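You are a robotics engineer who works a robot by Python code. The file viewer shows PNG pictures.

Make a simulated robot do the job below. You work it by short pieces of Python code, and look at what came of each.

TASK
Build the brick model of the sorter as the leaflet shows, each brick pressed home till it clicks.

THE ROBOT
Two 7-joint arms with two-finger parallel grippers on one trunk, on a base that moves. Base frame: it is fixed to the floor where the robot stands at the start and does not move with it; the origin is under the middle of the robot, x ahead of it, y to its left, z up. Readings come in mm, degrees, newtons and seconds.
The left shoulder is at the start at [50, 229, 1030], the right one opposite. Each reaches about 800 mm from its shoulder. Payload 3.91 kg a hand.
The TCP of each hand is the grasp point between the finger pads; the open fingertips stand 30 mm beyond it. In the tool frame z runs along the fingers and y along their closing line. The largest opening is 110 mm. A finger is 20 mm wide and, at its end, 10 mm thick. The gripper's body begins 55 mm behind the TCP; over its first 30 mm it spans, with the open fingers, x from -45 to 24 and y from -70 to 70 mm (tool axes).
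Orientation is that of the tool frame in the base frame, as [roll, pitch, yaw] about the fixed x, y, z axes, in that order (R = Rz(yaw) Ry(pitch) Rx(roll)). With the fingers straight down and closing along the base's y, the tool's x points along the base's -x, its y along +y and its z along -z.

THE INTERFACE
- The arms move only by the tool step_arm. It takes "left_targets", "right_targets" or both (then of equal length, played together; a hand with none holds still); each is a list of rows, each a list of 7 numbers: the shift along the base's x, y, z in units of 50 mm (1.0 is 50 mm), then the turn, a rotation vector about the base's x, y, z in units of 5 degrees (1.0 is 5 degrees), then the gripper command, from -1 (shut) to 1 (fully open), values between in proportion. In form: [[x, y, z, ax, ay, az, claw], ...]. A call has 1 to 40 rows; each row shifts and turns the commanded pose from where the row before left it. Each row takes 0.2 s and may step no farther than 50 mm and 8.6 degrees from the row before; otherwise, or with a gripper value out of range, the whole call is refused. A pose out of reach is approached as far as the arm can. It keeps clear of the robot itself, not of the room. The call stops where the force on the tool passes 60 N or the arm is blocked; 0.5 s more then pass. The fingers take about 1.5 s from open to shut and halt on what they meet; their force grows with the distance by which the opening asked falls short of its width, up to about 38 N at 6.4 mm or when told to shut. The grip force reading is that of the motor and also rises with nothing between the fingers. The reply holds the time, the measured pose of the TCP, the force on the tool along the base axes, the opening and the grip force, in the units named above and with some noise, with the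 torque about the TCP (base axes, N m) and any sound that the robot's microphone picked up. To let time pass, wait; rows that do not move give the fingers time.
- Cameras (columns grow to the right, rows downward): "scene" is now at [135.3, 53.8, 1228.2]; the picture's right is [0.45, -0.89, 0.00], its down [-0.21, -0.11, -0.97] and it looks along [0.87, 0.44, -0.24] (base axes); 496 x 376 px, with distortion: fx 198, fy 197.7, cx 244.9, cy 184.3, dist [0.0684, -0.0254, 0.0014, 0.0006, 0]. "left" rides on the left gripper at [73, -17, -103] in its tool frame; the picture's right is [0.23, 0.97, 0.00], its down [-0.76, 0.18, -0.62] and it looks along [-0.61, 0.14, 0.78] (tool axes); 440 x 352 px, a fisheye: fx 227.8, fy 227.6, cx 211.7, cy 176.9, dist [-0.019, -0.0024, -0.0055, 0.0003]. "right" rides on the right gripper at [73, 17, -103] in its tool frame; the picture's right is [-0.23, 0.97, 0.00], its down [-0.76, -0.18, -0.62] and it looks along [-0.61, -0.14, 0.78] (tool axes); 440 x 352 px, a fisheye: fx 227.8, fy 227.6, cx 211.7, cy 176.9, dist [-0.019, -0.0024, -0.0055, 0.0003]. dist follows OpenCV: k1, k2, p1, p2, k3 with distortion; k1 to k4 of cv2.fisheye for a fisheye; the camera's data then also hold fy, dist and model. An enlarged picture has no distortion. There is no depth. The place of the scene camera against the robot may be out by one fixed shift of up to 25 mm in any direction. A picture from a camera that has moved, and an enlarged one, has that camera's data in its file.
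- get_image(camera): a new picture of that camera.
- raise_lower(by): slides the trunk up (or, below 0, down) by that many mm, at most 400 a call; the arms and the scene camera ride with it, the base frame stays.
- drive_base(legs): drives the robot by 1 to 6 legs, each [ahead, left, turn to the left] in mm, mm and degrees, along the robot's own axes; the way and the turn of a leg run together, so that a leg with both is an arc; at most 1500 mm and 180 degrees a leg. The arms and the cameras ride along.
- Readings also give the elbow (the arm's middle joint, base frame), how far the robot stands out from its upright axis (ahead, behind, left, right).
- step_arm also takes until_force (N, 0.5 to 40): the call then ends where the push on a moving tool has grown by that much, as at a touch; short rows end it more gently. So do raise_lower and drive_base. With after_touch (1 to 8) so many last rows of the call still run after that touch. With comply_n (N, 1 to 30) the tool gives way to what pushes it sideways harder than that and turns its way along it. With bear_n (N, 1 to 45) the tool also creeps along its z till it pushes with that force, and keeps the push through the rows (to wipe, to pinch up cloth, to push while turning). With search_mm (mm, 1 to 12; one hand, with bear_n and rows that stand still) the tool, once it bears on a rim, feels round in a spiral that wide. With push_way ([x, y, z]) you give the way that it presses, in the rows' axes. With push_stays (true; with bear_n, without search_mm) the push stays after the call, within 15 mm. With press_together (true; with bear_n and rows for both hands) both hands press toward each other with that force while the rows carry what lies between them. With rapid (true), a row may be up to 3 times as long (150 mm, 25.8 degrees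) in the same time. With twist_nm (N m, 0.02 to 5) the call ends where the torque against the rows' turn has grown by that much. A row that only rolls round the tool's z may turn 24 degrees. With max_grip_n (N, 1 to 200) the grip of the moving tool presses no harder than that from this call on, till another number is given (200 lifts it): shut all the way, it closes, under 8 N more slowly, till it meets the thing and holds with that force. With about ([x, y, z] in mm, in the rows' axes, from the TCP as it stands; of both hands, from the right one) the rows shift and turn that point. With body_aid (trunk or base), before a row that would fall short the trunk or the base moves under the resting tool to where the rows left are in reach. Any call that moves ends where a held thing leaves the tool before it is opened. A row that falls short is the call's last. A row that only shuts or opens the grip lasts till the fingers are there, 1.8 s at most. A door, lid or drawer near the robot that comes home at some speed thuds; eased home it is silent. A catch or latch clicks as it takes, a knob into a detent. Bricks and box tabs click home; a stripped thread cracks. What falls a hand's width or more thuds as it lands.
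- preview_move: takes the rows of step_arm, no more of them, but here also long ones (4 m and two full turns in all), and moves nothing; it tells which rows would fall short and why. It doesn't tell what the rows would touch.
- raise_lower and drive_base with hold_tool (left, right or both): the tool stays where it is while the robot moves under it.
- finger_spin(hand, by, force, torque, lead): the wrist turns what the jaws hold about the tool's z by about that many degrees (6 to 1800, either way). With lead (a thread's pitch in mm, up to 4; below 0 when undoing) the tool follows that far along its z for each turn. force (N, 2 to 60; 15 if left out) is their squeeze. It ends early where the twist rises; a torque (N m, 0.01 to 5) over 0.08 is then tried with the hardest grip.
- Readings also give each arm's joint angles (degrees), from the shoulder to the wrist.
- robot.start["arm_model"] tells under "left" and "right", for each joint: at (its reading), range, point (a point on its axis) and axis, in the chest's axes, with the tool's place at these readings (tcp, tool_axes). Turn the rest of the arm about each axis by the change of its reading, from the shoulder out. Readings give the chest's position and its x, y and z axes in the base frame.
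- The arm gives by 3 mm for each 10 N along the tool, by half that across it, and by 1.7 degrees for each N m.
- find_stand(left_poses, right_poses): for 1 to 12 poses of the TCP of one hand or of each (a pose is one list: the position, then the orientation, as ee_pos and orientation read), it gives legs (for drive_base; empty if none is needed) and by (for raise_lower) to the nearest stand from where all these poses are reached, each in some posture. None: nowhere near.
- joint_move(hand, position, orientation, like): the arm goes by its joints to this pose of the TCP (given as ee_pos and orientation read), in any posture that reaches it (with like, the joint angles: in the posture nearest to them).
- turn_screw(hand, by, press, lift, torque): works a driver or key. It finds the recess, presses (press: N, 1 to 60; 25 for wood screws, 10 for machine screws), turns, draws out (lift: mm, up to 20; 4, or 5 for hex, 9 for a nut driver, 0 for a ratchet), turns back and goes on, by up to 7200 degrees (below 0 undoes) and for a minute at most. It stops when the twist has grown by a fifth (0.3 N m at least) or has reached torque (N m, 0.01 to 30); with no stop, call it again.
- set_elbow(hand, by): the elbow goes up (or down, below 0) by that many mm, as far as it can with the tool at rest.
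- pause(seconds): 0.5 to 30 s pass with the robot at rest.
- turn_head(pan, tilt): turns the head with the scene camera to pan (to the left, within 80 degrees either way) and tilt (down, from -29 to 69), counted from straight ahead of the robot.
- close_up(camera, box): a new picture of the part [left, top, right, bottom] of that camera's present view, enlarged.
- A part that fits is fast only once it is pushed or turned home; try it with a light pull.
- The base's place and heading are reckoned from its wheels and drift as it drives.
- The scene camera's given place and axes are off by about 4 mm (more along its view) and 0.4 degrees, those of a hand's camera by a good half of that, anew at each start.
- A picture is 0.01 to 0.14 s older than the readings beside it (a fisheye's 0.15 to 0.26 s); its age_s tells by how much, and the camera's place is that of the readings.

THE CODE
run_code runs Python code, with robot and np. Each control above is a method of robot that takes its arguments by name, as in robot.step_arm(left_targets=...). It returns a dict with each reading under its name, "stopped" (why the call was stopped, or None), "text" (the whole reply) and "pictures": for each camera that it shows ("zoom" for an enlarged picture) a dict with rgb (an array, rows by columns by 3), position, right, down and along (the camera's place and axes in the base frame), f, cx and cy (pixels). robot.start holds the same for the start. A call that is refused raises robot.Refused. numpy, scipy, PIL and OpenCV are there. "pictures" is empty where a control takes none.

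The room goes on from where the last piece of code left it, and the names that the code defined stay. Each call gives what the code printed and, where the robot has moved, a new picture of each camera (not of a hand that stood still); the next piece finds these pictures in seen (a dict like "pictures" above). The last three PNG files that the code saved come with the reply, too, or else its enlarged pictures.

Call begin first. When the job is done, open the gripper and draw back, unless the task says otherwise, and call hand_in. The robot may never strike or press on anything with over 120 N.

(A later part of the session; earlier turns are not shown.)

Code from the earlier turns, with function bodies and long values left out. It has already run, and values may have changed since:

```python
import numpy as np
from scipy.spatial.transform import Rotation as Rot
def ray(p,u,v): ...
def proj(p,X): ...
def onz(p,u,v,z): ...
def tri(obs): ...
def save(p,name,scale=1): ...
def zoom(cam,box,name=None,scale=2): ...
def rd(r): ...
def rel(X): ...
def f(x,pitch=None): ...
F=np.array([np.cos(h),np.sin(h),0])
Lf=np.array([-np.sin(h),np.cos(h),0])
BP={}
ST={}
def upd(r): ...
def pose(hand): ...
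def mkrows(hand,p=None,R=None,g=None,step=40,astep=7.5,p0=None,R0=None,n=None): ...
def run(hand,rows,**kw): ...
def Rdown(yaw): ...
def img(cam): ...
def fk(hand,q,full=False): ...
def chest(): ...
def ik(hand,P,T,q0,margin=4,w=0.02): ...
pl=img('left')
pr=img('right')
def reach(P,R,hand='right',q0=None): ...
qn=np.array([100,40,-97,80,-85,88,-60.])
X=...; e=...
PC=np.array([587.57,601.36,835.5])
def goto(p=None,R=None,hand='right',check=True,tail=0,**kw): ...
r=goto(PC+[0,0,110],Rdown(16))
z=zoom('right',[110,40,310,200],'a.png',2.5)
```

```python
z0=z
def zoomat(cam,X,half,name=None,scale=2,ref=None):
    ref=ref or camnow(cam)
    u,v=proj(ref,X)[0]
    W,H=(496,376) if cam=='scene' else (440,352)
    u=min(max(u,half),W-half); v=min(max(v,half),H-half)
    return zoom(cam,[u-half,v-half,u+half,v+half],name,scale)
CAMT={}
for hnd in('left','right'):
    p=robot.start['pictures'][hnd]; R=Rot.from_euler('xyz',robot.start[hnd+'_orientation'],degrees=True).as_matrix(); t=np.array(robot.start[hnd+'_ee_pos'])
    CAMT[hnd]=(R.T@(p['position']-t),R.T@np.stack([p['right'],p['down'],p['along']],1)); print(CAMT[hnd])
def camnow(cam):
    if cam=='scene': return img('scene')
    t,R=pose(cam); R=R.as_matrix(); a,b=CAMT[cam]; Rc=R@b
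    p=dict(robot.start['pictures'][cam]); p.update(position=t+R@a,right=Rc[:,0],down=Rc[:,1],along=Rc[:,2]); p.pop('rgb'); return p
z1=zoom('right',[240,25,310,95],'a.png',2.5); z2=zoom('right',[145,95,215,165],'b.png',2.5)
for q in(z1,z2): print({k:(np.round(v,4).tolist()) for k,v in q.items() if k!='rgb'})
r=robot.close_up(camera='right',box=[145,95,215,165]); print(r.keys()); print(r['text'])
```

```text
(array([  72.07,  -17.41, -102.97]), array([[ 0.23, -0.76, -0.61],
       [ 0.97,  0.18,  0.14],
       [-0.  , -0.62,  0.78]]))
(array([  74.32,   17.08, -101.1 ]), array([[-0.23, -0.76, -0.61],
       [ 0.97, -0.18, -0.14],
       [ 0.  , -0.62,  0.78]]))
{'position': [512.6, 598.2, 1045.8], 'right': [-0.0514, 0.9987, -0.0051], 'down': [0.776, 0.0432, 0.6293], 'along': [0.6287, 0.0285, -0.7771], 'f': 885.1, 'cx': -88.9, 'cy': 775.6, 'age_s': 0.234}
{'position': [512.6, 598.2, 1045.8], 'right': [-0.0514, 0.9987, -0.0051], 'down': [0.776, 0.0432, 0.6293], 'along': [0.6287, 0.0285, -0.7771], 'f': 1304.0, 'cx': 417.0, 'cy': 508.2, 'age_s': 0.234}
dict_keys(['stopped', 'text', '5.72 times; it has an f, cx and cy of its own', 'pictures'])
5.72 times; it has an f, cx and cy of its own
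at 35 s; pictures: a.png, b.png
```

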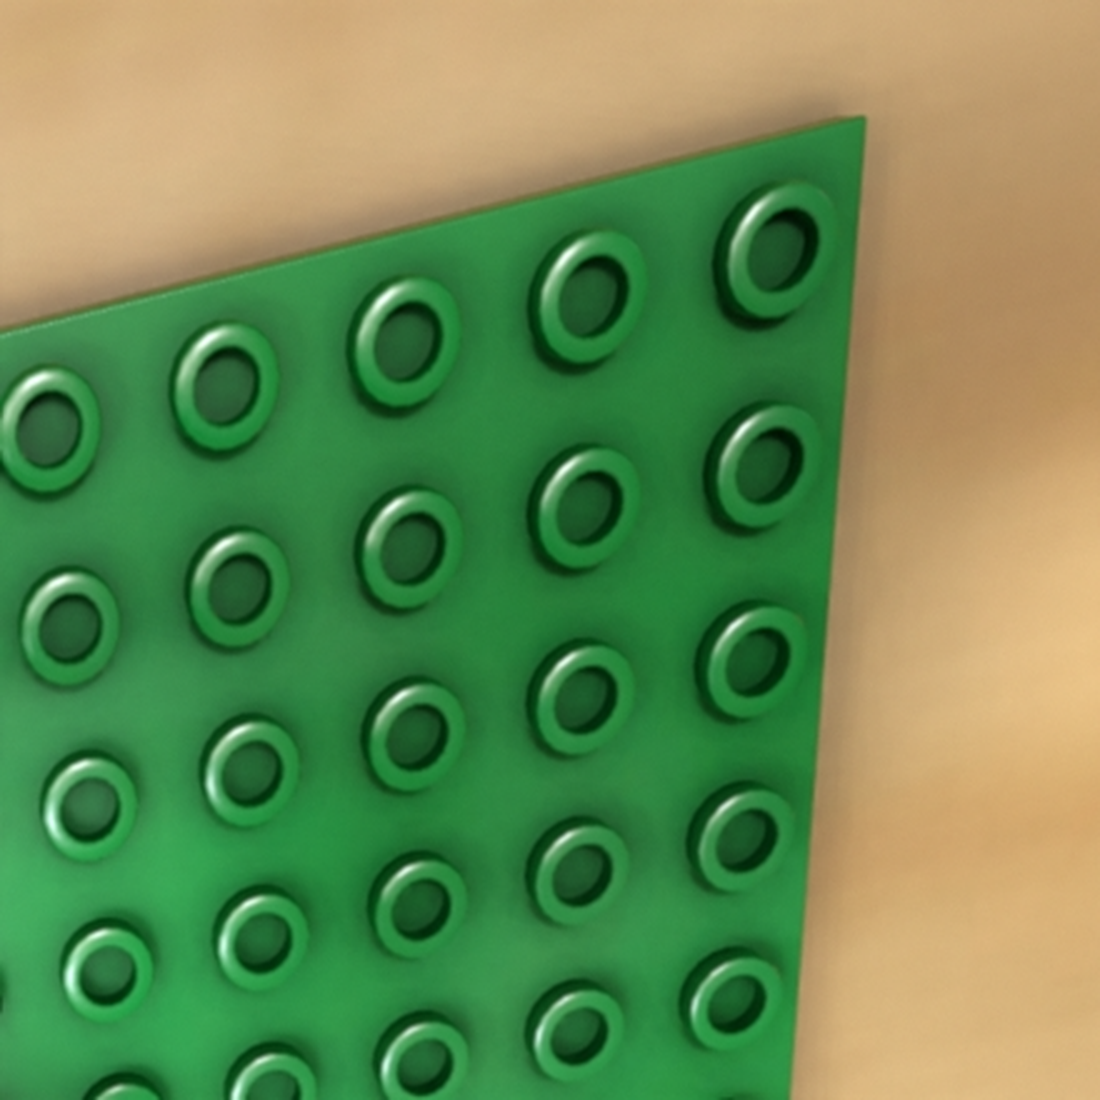

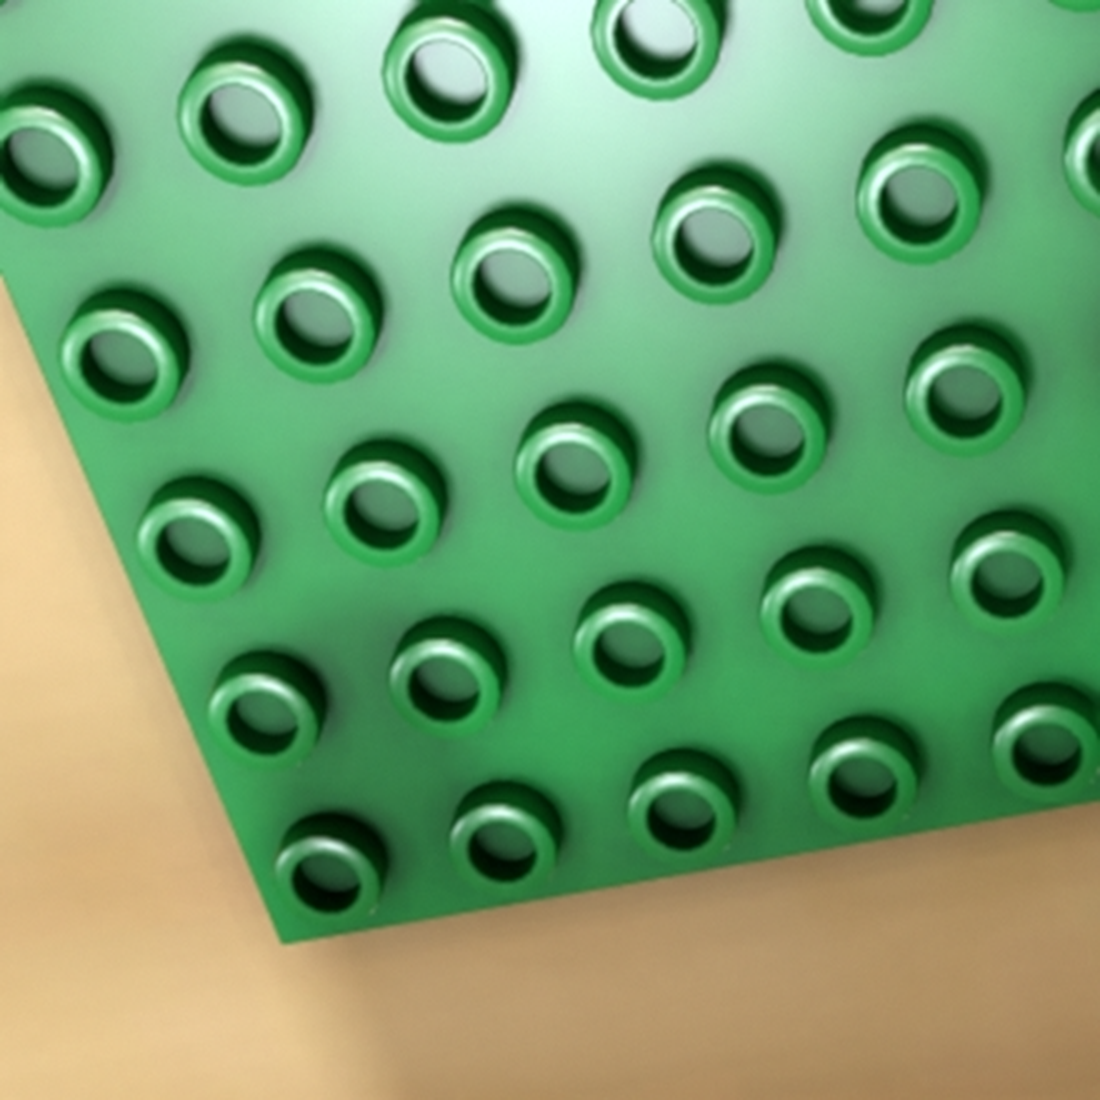

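```python
src=r'''
import numpy as np, cv2
from scipy.optimize import least_squares
from scipy.ndimage import map_coordinates
from scipy.spatial.transform import Rotation as Rot
GEO=dict(P=16.0,H=6.4,gap=0.1,sh=3.4,ro=4.8,ri=2.9,lip=3.4)
def T4(R,t):
    T=np.eye(4); T[:3,:3]=R.as_matrix() if isinstance(R,Rot) else R; T[:3,3]=t; return T
def Tz(x,y,z,yaw): return T4(Rot.from_euler('z',yaw,degrees=True),[x,y,z])
def Tv(v): return T4(cv2.Rodrigues(np.deg2rad(np.array(v[3:6],float)))[0],v[:3])
def vT(T): return np.r_[T[:3,3],np.rad2deg(Rot.from_matrix(T[:3,:3]).as_rotvec())]
def yawof(T): return np.rad2deg(np.arctan2(T[1,0],T[0,0]))
def ap(T,X): return X@T[:3,:3].T+T[:3,3]
inv=np.linalg.inv
def boxplanes(lo,hi):
    return np.array([[1,0,0,hi[0]],[-1,0,0,-lo[0]],[0,1,0,hi[1]],[0,-1,0,-lo[1]],[0,0,1,hi[2]],[0,0,-1,-lo[2]]],float)
class Part:
    # origin: bottom middle; slope falls toward +x
    def __init__(s,nx,ny,hp,kind='brick',ds=1.5):
        G=GEO; s.nx,s.ny,s.hp,s.kind=nx,ny,hp,kind
        a=nx*G['P']/2-G['gap']; b=ny*G['P']/2-G['gap']; h=hp*G['H']; s.a,s.b,s.h=a,b,h
        s.planes=boxplanes([-a,-b,0],[a,b,h])
        if kind=='slope':
            x1=-nx*G['P']/2+G['P']; prof=[(-a,0),(a,0),(a,G['lip']),(x1,h),(-a,h)]
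            n=np.array([h-G['lip'],0,a-x1]); n/=np.linalg.norm(n); s.planes=np.vstack([s.planes,[*n,n@[x1,0,h]]])
        else: prof=[(-a,0),(a,0),(a,h),(-a,h)]
        E=[]
        for i,(x,z) in enumerate(prof):
            x2,z2=prof[(i+1)%len(prof)]
            E+=[((x,-b,z),(x,b,z)),((x,-b,z),(x2,-b,z2)),((x,b,z),(x2,b,z2))]
        X=[];D=[];K=[]
        for p,q in E:
            p=np.array(p,float);q=np.array(q,float);L=np.linalg.norm(q-p);n=max(1,int((L-1)/ds))
            for t in (np.arange(n)+.5)/n:
                X.append(p+(q-p)*(0.6+t*(L-1.2))/L);D.append((q-p)/L);K.append(1 if (p[2]==0 and q[2]==0) else 0)
        s.studs=[]
        if kind!='tile':
            for i in range(1 if kind=='slope' else nx):
                for j in range(ny): s.studs.append(((i-(nx-1)/2)*G['P'],(j-(ny-1)/2)*G['P']))
        for x,y in s.studs:
            for t in np.arange(14)*2*np.pi/14:
                X.append((x+G['ri']*np.cos(t),y+G['ri']*np.sin(t),h+G['sh']));D.append((-np.sin(t),np.cos(t),0));K.append(2)
        s.X=np.array(X,float);s.D=np.array(D,float);s.K=np.array(K); s.studs=np.array(s.studs).reshape(-1,2)
def hit_convex(planes,o,X,eps=0.25):
    d=o-X; L=np.linalg.norm(d,axis=1); 
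    num=(planes[:,3]-eps)[None]-X@planes[:,:3].T; den=d@planes[:,:3].T
    with np.errstate(divide='ignore',invalid='ignore'): t=num/den
    t0=np.where(den<0,t,-np.inf).max(1); t1=np.where(den>0,t,np.inf).min(1)
    bad=((den==0)&(num<0)).any(1)
    return (np.maximum(t0,0)<np.minimum(t1,1))&~bad
def hit_studs(part,o,X):
    out=np.zeros(len(X),bool)
    if not len(part.studs): return out
    d=o-X; top=part.h+GEO['sh']
    m=np.where((X[:,2]<top-0.2)&(d[:,2]>0))[0]
    if not len(m): return out
    for z in (part.h+.1,part.h+GEO['sh']/2,top):
        t=(z-X[m,2])/d[m,2]; q=X[m,:2]+t[:,None]*d[m,:2]
        out[m]|=(t>=0)&(np.linalg.norm(q[:,None]-part.studs[None],axis=2).min(1)<GEO['ro']+.5)
    return out
def handsolids(w,m=0.8):
    S=[boxplanes([-47,-72,-140],[26,72,-54])]
    for sg in(1,-1):
        for lo,hi in (([-10-m,w/2-m,-55],[10+m,w/2+10+m,30+m]),([-11-m,w/2-m,-55],[11+m,w/2+17,12])):
            lo=list(lo);hi=list(hi)
            if sg<0: lo[1],hi[1]=-hi[1],-lo[1]
            S.append(boxplanes(lo,hi))
    return S
class View:
    def __init__(s,pic,Tcam,Ttool=None,w=None):
        s.rgb=pic['rgb'];s.f=pic['f'];s.cx=pic['cx'];s.cy=pic['cy'];s.T=Tcam;s.Ttool=Ttool;s.w=w;s.g={}
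    def grad(s,sig):
        if sig not in s.g:
            I=np.sqrt(s.rgb.astype(np.float32)+6)*16; I=cv2.GaussianBlur(I,(0,0),sig)
            s.g[sig]=(cv2.Sobel(I,cv2.CV_32F,1,0,ksize=3)/8,cv2.Sobel(I,cv2.CV_32F,0,1,ksize=3)/8)
        return s.g[sig]
    def pr(s,X,T=None):
        T=s.T if T is None else T
        c=(X-T[:3,3])@T[:3,:3]; return np.stack([c[...,0]/c[...,2]*s.f+s.cx,c[...,1]/c[...,2]*s.f+s.cy],-1)
    def onz(s,u,v,z):
        d=s.T[:3,:3]@np.array([(u-s.cx)/s.f,(v-s.cy)/s.f,1]);o=s.T[:3,3];return o+d*(z-o[2])/d[2]
    def G(s,uv,n,sig):
        gx,gy=s.grad(sig); sh=uv.shape[:-1]; U=uv.reshape(-1,2).astype(np.float32); N=len(U); pad=(-N)%1000
        U=np.vstack([U,np.zeros((pad,2),np.float32)]).reshape(-1,1000,2)
        a=cv2.remap(gx,U,None,cv2.INTER_LINEAR).reshape(-1,3)[:N].reshape(*sh,3); b=cv2.remap(gy,U,None,cv2.INTER_LINEAR).reshape(-1,3)[:N].reshape(*sh,3)
        al=np.linalg.norm(a*n[...,:1]+b*n[...,1:],axis=-1); ac=np.linalg.norm(-a*n[...,1:]+b*n[...,:1],axis=-1)
        return np.maximum(al-ac,0)
def visible(v,part,T,others=(),kinds=(0,1,2)):
    o=v.T[:3,3]; X=ap(T,part.X); ol=ap(inv(T),o)
    ok=np.isin(part.K,kinds)&~hit_convex(part.planes,ol,part.X,0.05)&~hit_studs(part,ol,part.X)
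    for p2,T2 in others:
        Ti=inv(T2); ok&=~hit_convex(p2.planes,ap(Ti,o),ap(Ti,X),0.25); ok&=~hit_studs(p2,ap(Ti,o),ap(Ti,X))
    if v.Ttool is not None:
        Ti=inv(v.Ttool)
        for pl in handsolids(v.w): ok&=~hit_convex(pl,ap(Ti,o),ap(Ti,X),0)
    uv=v.pr(X); H,W=v.rgb.shape[:2]
    ok&=(uv[:,0]>4)&(uv[:,1]>4)&(uv[:,0]<W-5)&(uv[:,1]<H-5)&(((X-o)@v.T[:3,2])>10)
    return ok
def normals(v,X,D):
    uv=v.pr(X); t=v.pr(X+0.1*D)-uv; t/=np.linalg.norm(t,axis=-1,keepdims=True)+1e-9
    return uv,np.stack([-t[...,1],t[...,0]],-1)
def match(v,part,T,others,rng,kinds=(0,1,2),thr=1.5,sig=0.8):
    idx=np.where(visible(v,part,T,others,kinds))[0]
    if not len(idx): return idx,np.zeros((0,2)),np.zeros((0,2)),np.zeros(0),np.zeros(0)
    X=ap(T,part.X[idx]); uv,n=normals(v,X,part.D[idx]@T[:3,:3].T)
    sc=v.f/((X-v.T[:3,3])@v.T[:3,2]); k=max(2.0,rng*np.median(sc)); ss=np.arange(-k,k+.01,0.5)
    g=v.G(uv[:,None]+ss[None,:,None]*n[:,None],np.repeat(n[:,None],len(ss),1),sig)
    pk=np.zeros_like(g,bool); pk[:,1:-1]=(g[:,1:-1]>=g[:,:-2])&(g[:,1:-1]>g[:,2:])
    j=(np.sqrt(g)*pk*np.exp(-.5*(ss/(0.7*k))**2)).argmax(1); r=np.arange(len(idx)); ok=pk[r,j]&(g[r,j]>thr)
    j=np.clip(j,1,len(ss)-2); a,b,c=g[r,j-1],g[r,j],g[r,j+1]; off=ss[j]+0.25*(a-c)/np.minimum(a-2*b+c,-1e-6)
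    w=np.minimum(b/8,1)**.5*np.where(part.K[idx]==1,0.6,1)
    return idx[ok],(uv+off[:,None]*n)[ok],n[ok],w[ok],sc[ok]
def fit(views,items,Tf,x0,others=(),rngs=(2,1.2,.8,.5,.5),kinds=(0,1,2),prior=None):
    # items: [(part,Tlocal)] rigid group with pose Tf(x)
    x=np.array(x0,float)
    for rng in rngs:
        T=Tf(x); M=[]
        for v in views:
            for i,(p,Tl) in enumerate(items):
                oth=list(others)+[(q,T@Tq) for k,(q,Tq) in enumerate(items) if k!=i]
                idx,uv,n,w,sc=match(v,p,T@Tl,oth,rng,kinds)
                if len(idx): M.append((v,ap(Tl,p.X[idx]),uv,n,w,sc))
        def res(x,raw=False):
            T=Tf(x); r=[((v.pr(ap(T,X))-uv)*n).sum(1)/sc*(1 if raw else w) for v,X,uv,n,w,sc in M]
            if prior is not None and not raw: r.append(prior(x))
            return np.concatenate(r)
        x=least_squares(res,x,loss='cauchy',f_scale=max(.12,rng/6),x_scale=1.0).x
    r=res(x,True)
    return x,dict(n=len(r),inl=round(float((np.abs(r)<.25).mean()),2),med=round(float(np.median(np.abs(r))),3))
def search(v,part,T,dxy,dyaw,step=1.0,ystep=3,others=(),sig=2.0,cap=5):
    best=[]; g=np.arange(-dxy,dxy+.01,step); O=np.stack(np.meshgrid(g,g,[0.]),-1).reshape(-1,3)
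    for a in np.arange(-dyaw,dyaw+.01,ystep):
        Ta=T@Tz(0,0,0,a); idx=np.where(visible(v,part,Ta,others))[0]
        if len(idx)>300: idx=idx[np.linspace(0,len(idx)-1,300).astype(int)]
        X=ap(Ta,part.X[idx]); uv,n=normals(v,X,part.D[idx]@Ta[:3,:3].T)
        s=np.minimum(v.G(v.pr(X[None]+O[:,None]),np.broadcast_to(n,(len(O),*n.shape)),sig),cap).mean(1); k=s.argmax()
        Tb=Ta.copy(); Tb[:3,3]+=O[k]; best.append((s[k],Tb))
    return max(best,key=lambda b:b[0])
def overlay(v,items,scale=2,others=(),col=(255,0,255),im=None,gamma=0.75):
    if im is None:
        im=cv2.resize((255*(v.rgb/255.)**gamma).astype(np.uint8),None,fx=scale,fy=scale,interpolation=cv2.INTER_CUBIC)
    for i,(p,T) in enumerate(items):
        ok=visible(v,p,T,list(others)+[q for k,q in enumerate(items) if k!=i])
        for u,w in (v.pr(ap(T,p.X[ok]))+.5)*scale-.5: cv2.circle(im,(int(round(u*16)),int(round(w*16))),14,col,-1,cv2.LINE_AA,4)
    return im
'''
open('vis.py','w').write(src); exec(src)
def Tpic(p):
    M=np.stack([p['right'],p['down'],p['along']],1); U,_,Vt=np.linalg.svd(M); return T4(U@Vt,p['position'])
def Ttool(hand='right'):
    t,R=pose(hand); return T4(R,t)
for i in range(5):
    upd(robot.pause(seconds=0.5)); p=img('right')
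    print(ST['right_ee_pos'],ST['right_orientation'],p['position'],vT(inv(Ttool())@Tpic(p)),ST['chest position'])
```

```text
[588.5, 601.2, 945.3] [-179.8, 0.3, -163.8] [ 512.6  597.5 1047.6] [  73.38   17.26 -102.75  -27.31  -34.68   98.8 ] [254.9, 148.4, 1080.6]
[588.4, 602.6, 946.0] [-179.8, 0.3, -163.8] [ 512.7  597.4 1047.7] [  73.61   15.77 -102.14  -27.32  -34.67   98.79] [254.9, 148.4, 1080.6]
[588.5, 602.6, 946.0] [-179.8, 0.3, -163.8] [ 512.8  597.4 1047.7] [  73.61   15.77 -102.14  -27.31  -34.67   98.79] [254.9, 148.4, 1080.6]
[588.5, 602.6, 945.9] [-179.8, 0.3, -163.8] [ 512.7  597.4 1047.6] [  73.71   15.8  -102.14  -27.31  -34.67   98.79] [254.9, 148.4, 1080.6]
[588.4, 602.6, 945.9] [-179.8, 0.3, -163.8] [ 512.7  597.4 1047.6] [  73.61   15.77 -102.14  -27.31  -34.67   98.79] [254.9, 148.4, 1080.6]
at 38 s; pictures: scene
```

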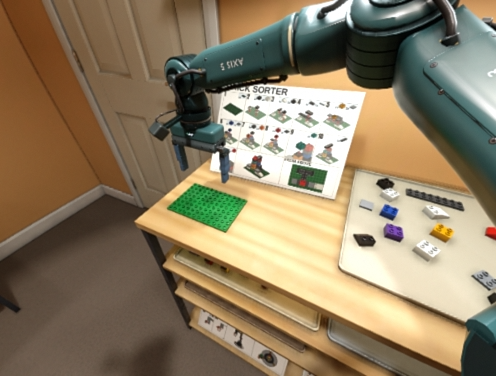

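```python
CT=T4(CAMT['right'][1],[73,17,-103]); U,_,Vt=np.linalg.svd(CT[:3,:3]); CT[:3,:3]=U@Vt   # camera in tool frame
def mkview(z,hand='right'):
    Tc=Tpic(z)
    return View(z,Tc,Tc@inv(CT),ST[hand+'_gripper_width'])
PL=Part(12,8,1,'plate',ds=3)
V=[mkview(z) for z in(z0,z1,z2)]
man={(0,0):(1007,113),(11,0):(171,320),(11,7):(343,751),(0,6):(917,594)}
f=lambda x:(V[0].pr(ap(Tz(*x),np.array([[(i-5.5)*16,(j-3.5)*16,9.8] for i,j in man])))-np.array(list(man.values()))/2.5).ravel()
o=least_squares(f,[587,601,826,-74]); print(o.x,o.fun)
T0=Tz(*o.x)
x,info=fit(V,[(PL,np.eye(4))],lambda x:T0@Tv(x),np.zeros(6),rngs=(1.2,.8,.5,.5)); print(x,info); TP=T0@Tv(x)
save(overlay(V[0],[(PL,TP)],2.5),'a.png'); save(overlay(V[1],[(PL,TP)],2.5),'b.png'); save(overlay(V[2],[(PL,TP)],2.5),'c.png')
```

```text
[593.13 610.48 787.67 -76.34] [-7.75  7.25 -2.06 -1.98 -4.49 -3.43 16.48 -4.03]
[-0.44  0.02 -0.69 -0.77 -1.03 -0.47] {'n': 1050, 'inl': 0.34, 'med': 0.38}
at 38 s; pictures: a.png, b.png, c.png
```

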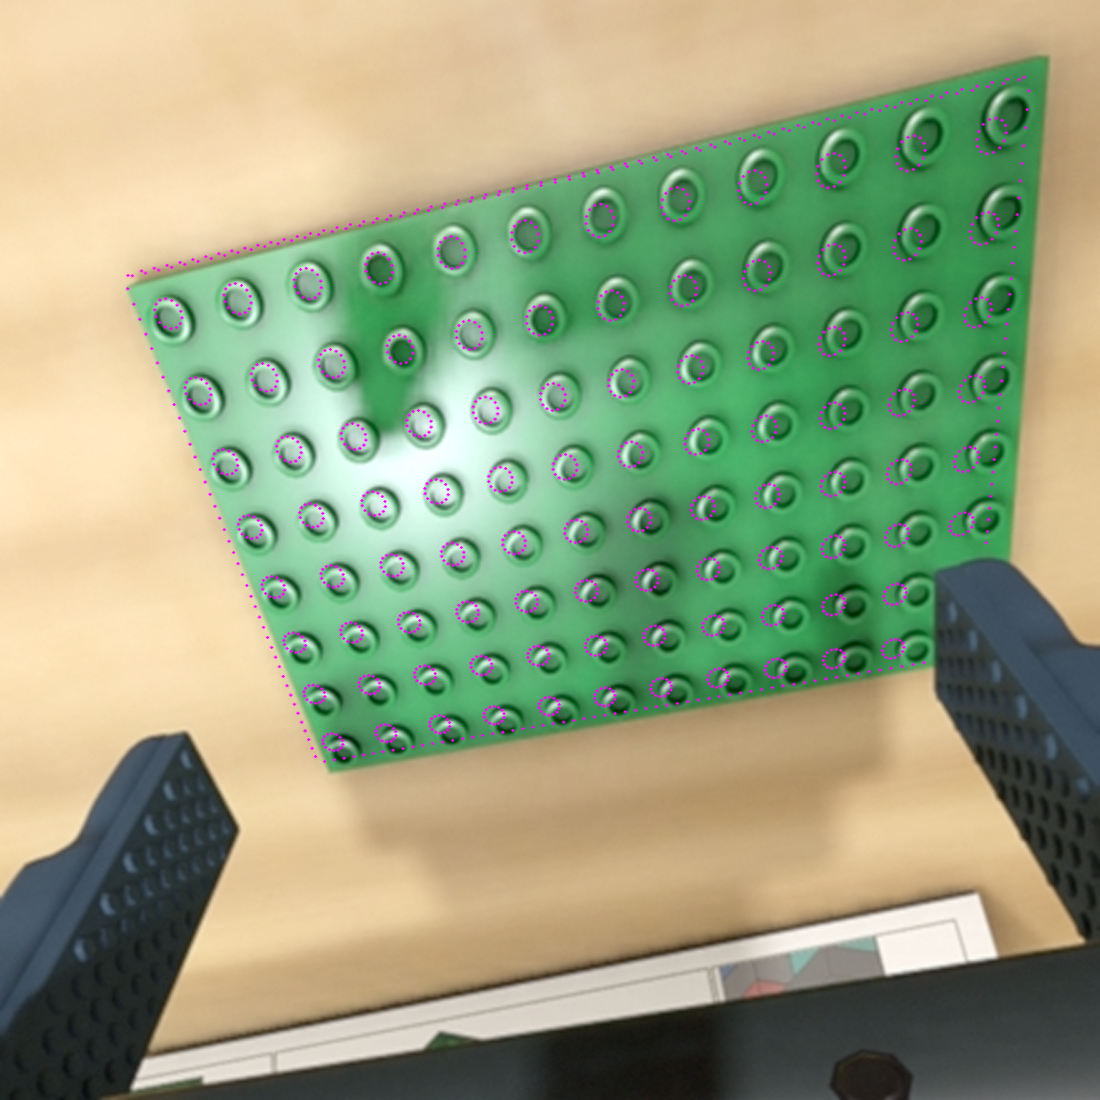

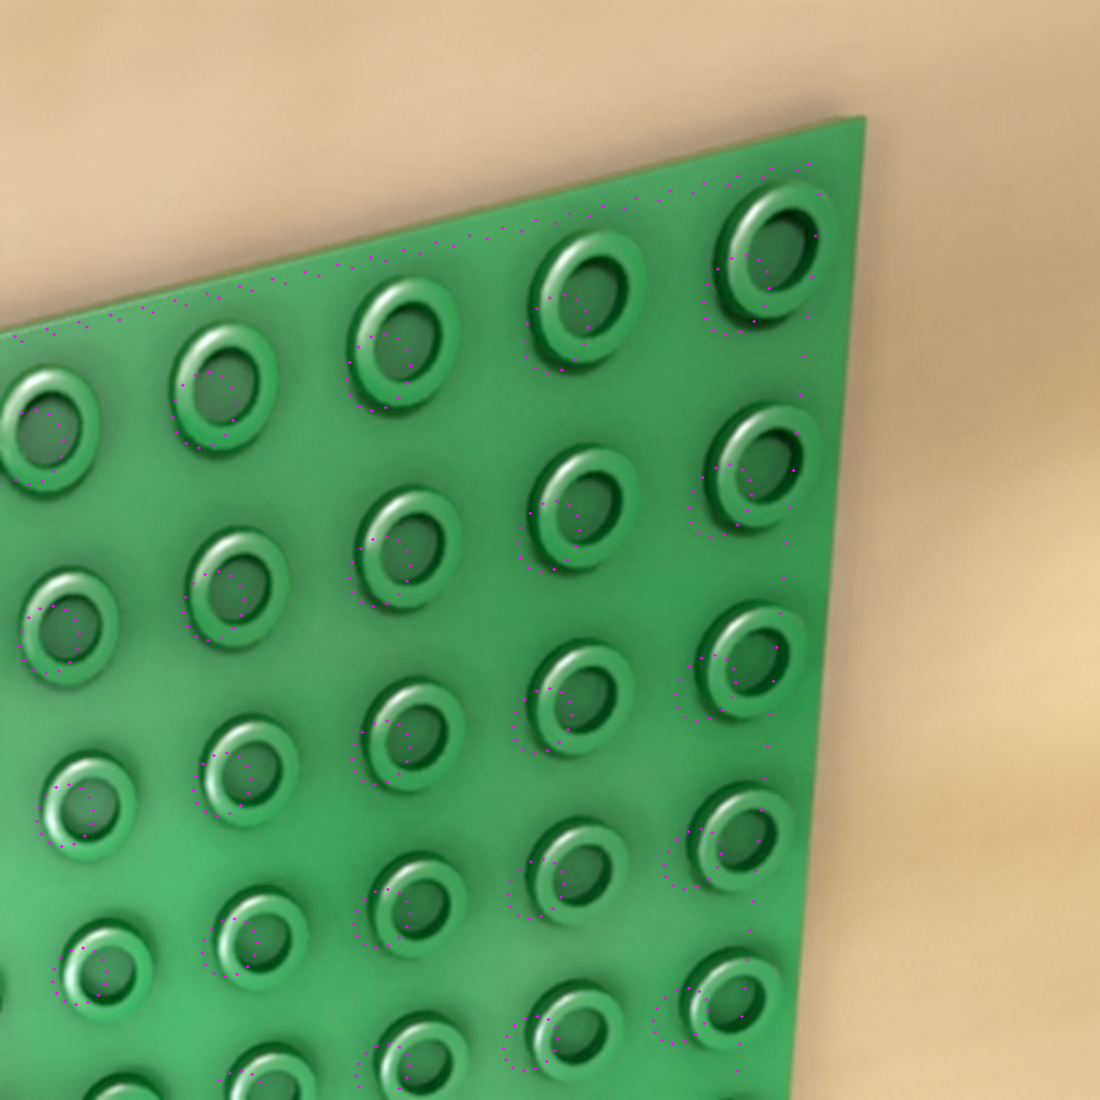

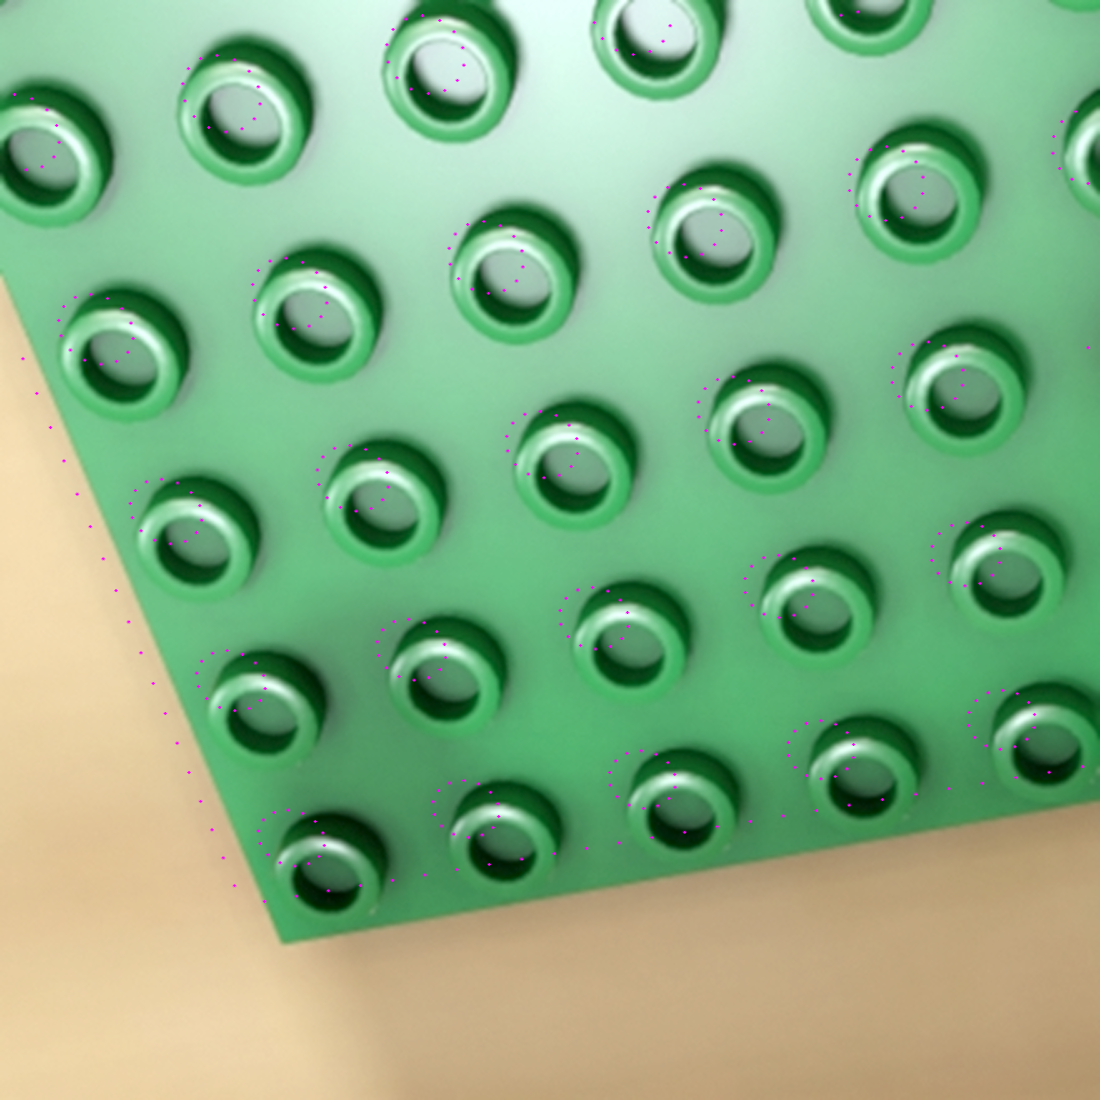

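```python
man={(0,0):(1007,113),(11,0):(171,320),(11,7):(343,751),(1,6):(917,594)}
o=least_squares(f,[587,601,826,-74]); print(o.x,o.fun)
T0=Tz(*o.x)
x,info=fit(V,[(PL,np.eye(4))],lambda x:T0@Tv(x),np.zeros(6),rngs=(1.2,.8,.5,.5)); print(x,info); TP=T0@Tv(x)
save(overlay(V[0],[(PL,TP)],2.5),'a.png'); save(overlay(V[1],[(PL,TP)],2.5),'b.png'); save(overlay(V[2],[(PL,TP)],2.5),'c.png')
```

```text
[591.5  613.4  792.5  -75.32] [ 0.62  0.48 -0.47  0.25  0.2  -0.04 -0.44 -0.9 ]
[ 0.06  0.01  1.64  0.12 -0.12 -0.04] {'n': 2237, 'inl': 0.76, 'med': 0.132}
at 38 s; pictures: a.png, b.png, c.png
```

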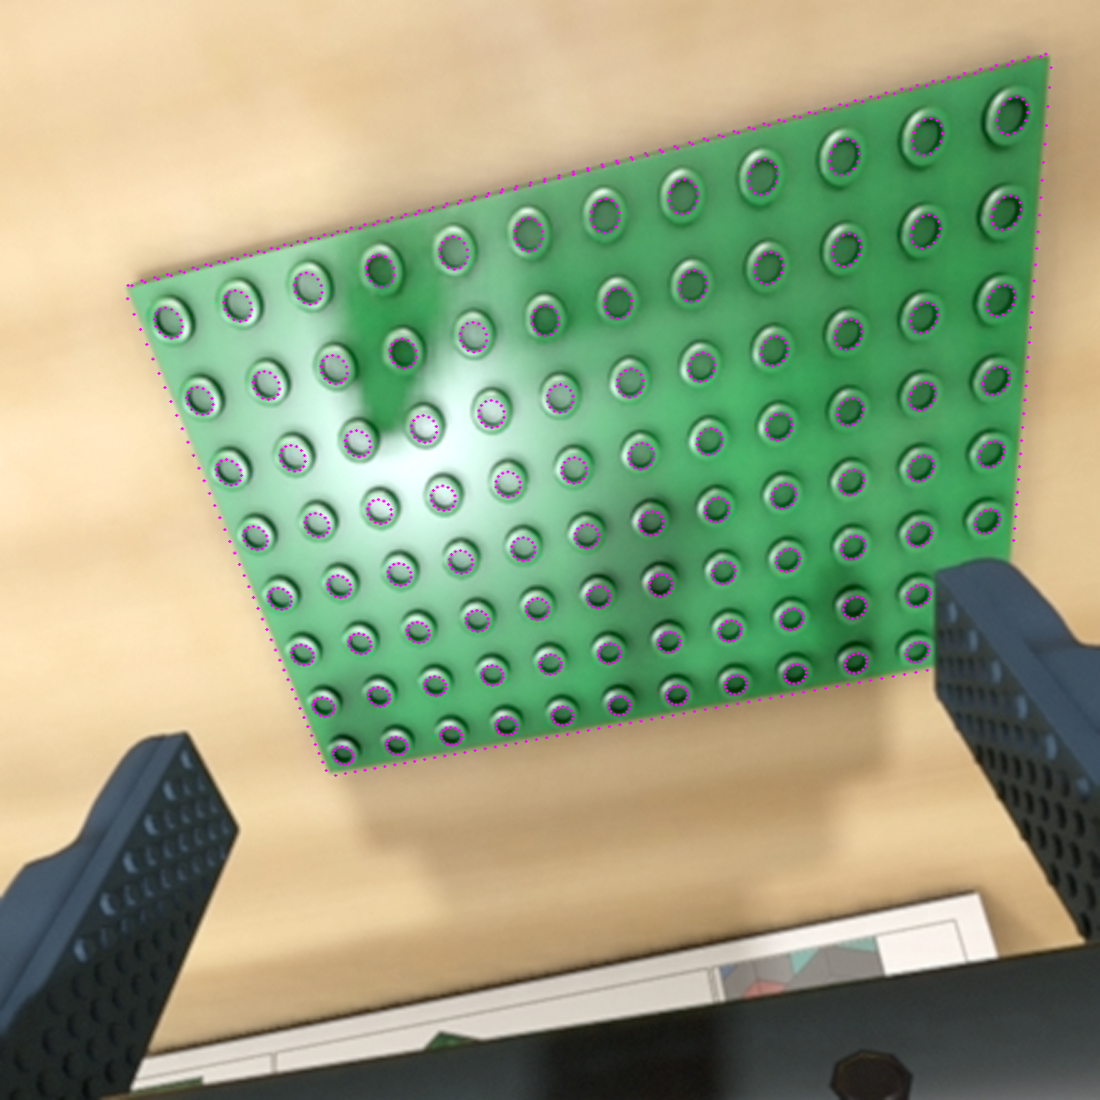

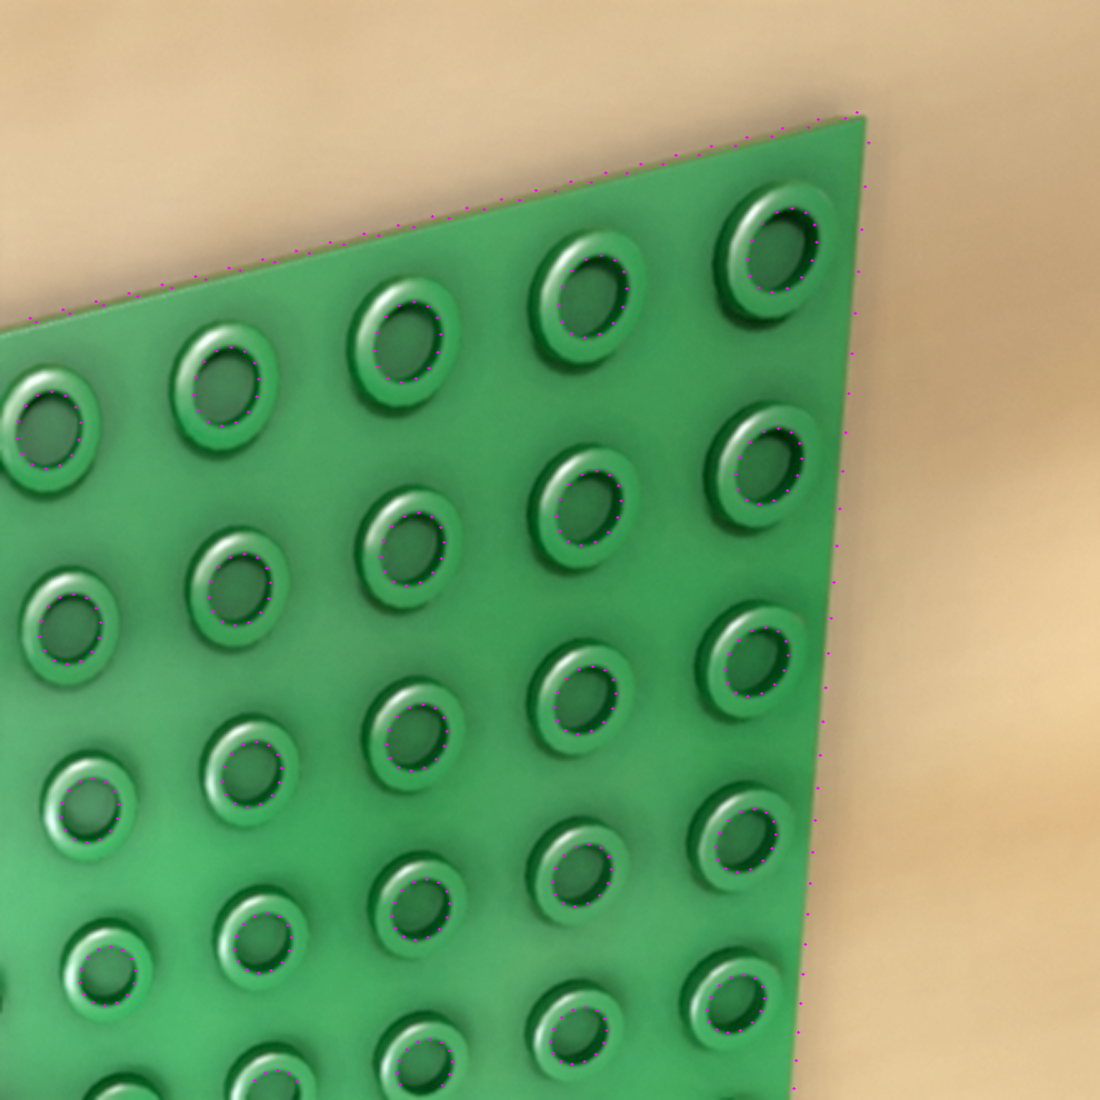

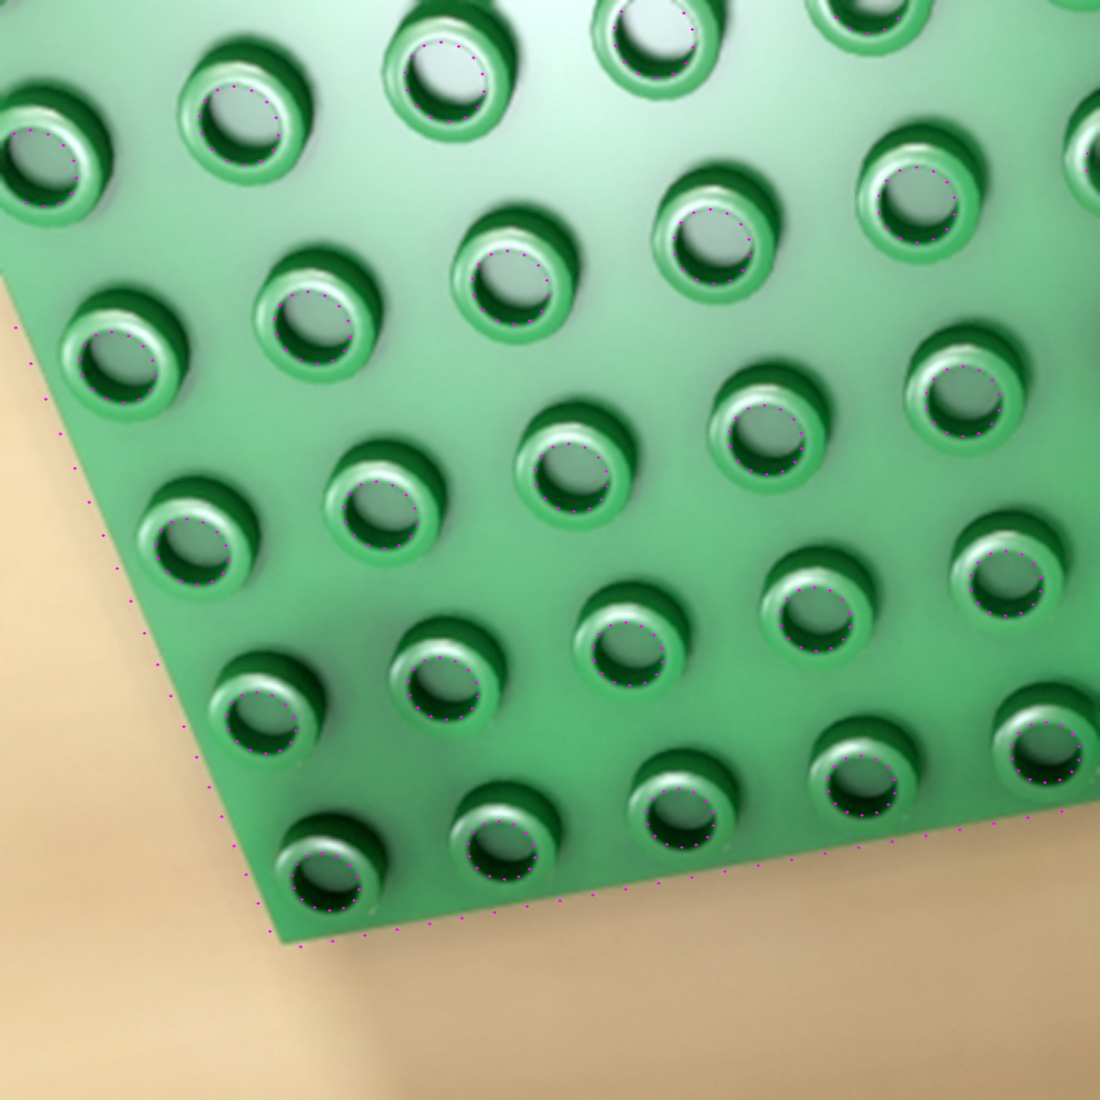

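```python
CAL=[]
def platebox(T,m=8):
    C=ap(T,np.array([[-96,-64,8],[96,-64,8],[96,64,8],[-96,64,8.]]))
    uv=proj(camnow('right'),C); lo=np.maximum(uv.min(0)-m,[20,0]); hi=np.minimum(uv.max(0)+m,[420,215]); return [*lo,*hi]
def calshot():
    upd(robot.pause(seconds=0.5))
    z=zoom('right',platebox(TP)); CAL.append((z,Ttool(),list(ST['right_joint angles']),chest(),mkview(z)))
calshot()
for dp,yw in [((0,0,60),16),((-50,0,0),16),((0,-60,0),16),((0,0,-25),16),((0,0,0),-30),((0,0,0),-73),((-20,0,0),-120),((-20,0,0),-163),((0,0,0),-30),((0,0,0),60)]:
    r=goto(np.array([588.5,601.4,945])+dp,Rdown(yw))
    if r: calshot()
print(len(CAL))
save(np.hstack([cv2.resize(c[0]['rgb'],(330,330)) for c in CAL[:4]]),'a.png')
save(np.hstack([cv2.resize(c[0]['rgb'],(330,330)) for c in CAL[4:8]]),'b.png')
```

```text
11
at 60 s; pictures: scene, right, a.png, b.png
```

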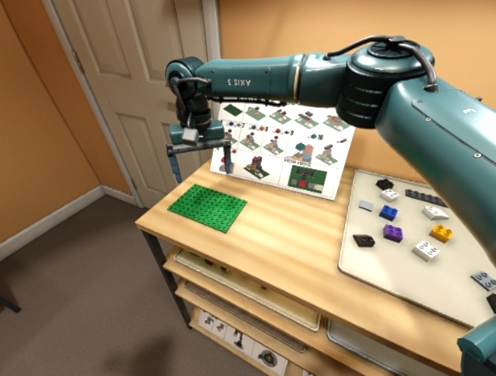

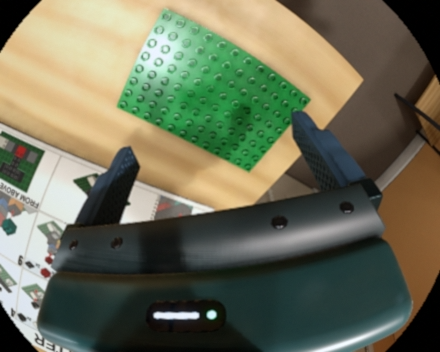

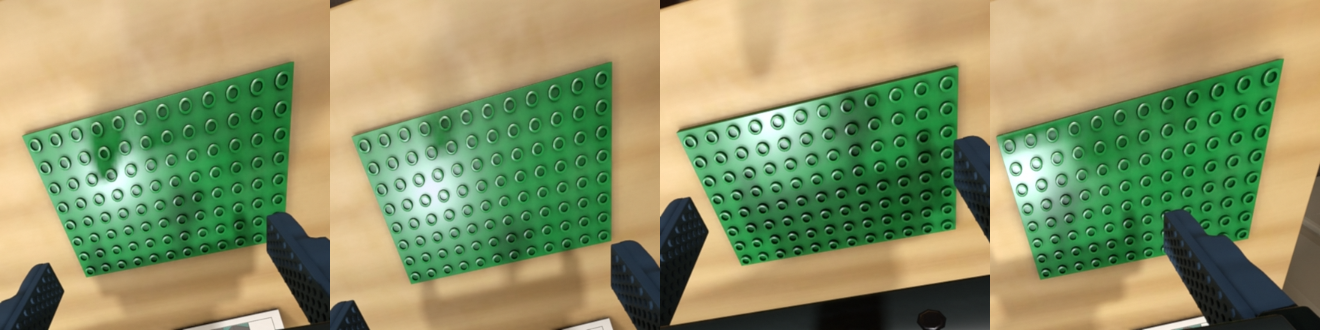

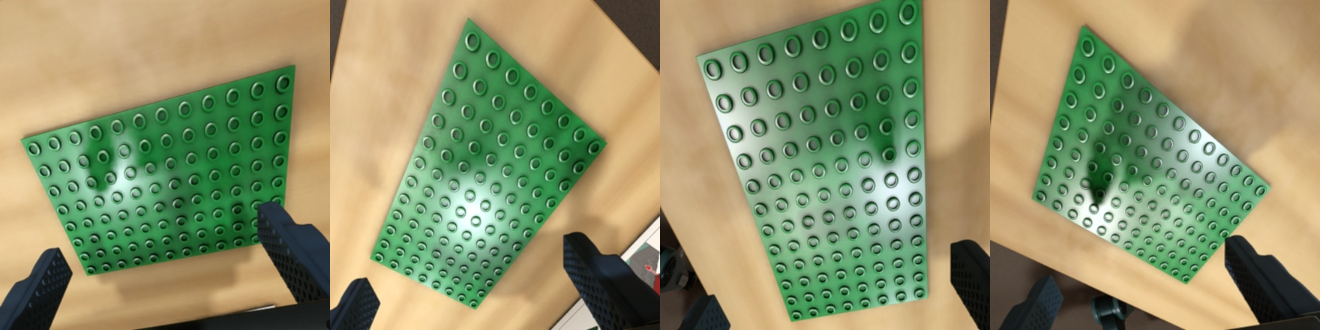

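```python
from scipy.spatial import ConvexHull
RES=[]
TP0=Tz(TP[0,3],TP[1,3],TP[2,3],yawof(TP))
for z,Tt,q,ch,v in CAL:
    best=None
    for dz in (-4,0,4,8,12):
        s,T=search(v,PL,Tz(0,0,dz,0)@TP0,7,0.01,step=1.0,sig=1.2)
        if best is None or s>best[0]: best=(s,T)
    T=best[1]
    x,info=fit([v],[(PL,np.eye(4))],lambda x:T@Tv(x),np.zeros(6),rngs=(1.5,1.2,.8,.6,.6),kinds=(2,))
    T=T@Tv(x); RES.append(T); print(round(best[0],2),vT(T),info)
```

```text
3.79 [590.92 608.33 797.93   0.91   1.17 -74.36] {'n': 1227, 'inl': 0.51, 'med': 0.245}
3.77 [592.14 608.21 797.86   1.01   1.48 -74.4 ] {'n': 1283, 'inl': 0.53, 'med': 0.235}
3.68 [591.77 608.99 797.52   0.85   0.69 -74.41] {'n': 1219, 'inl': 0.47, 'med': 0.267}
3.89 [590.73 607.82 799.05  -0.49   0.16 -74.31] {'n': 1137, 'inl': 0.86, 'med': 0.088}
3.65 [591.23 607.38 800.39  -0.24   0.04 -74.33] {'n': 1217, 'inl': 0.66, 'med': 0.164}
3.26 [590.5  608.93 799.64  -0.16   0.39 -74.21] {'n': 1205, 'inl': 0.66, 'med': 0.167}
3.53 [591.02 609.59 796.95  -1.16   0.76 -74.84] {'n': 1153, 'inl': 0.48, 'med': 0.266}
3.53 [590.15 612.47 800.88  -0.22   0.61 -74.28] {'n': 1189, 'inl': 0.55, 'med': 0.221}
3.52 [593.56 610.22 798.61  -0.19  -0.17 -74.33] {'n': 1185, 'inl': 0.68, 'med': 0.156}
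3.45 [590.34 610.56 801.54  -0.04   0.47 -74.28] {'n': 1203, 'inl': 0.68, 'med': 0.162}
4.02 [592.4  607.83 799.67  -0.69  -0.21 -74.35] {'n': 1255, 'inl': 0.75, 'med': 0.123}
at 60 s; pictures: none, as the robot has not moved
```

```python
save(overlay(CAL[0][4],[(PL,RES[0])],2.5),'a.png'); save(overlay(CAL[3][4],[(PL,RES[3])],2.5),'b.png'); save(overlay(CAL[6][4],[(PL,RES[6])],2.5),'c.png')
```

```text
at 60 s; pictures: a.png, b.png, c.png
```

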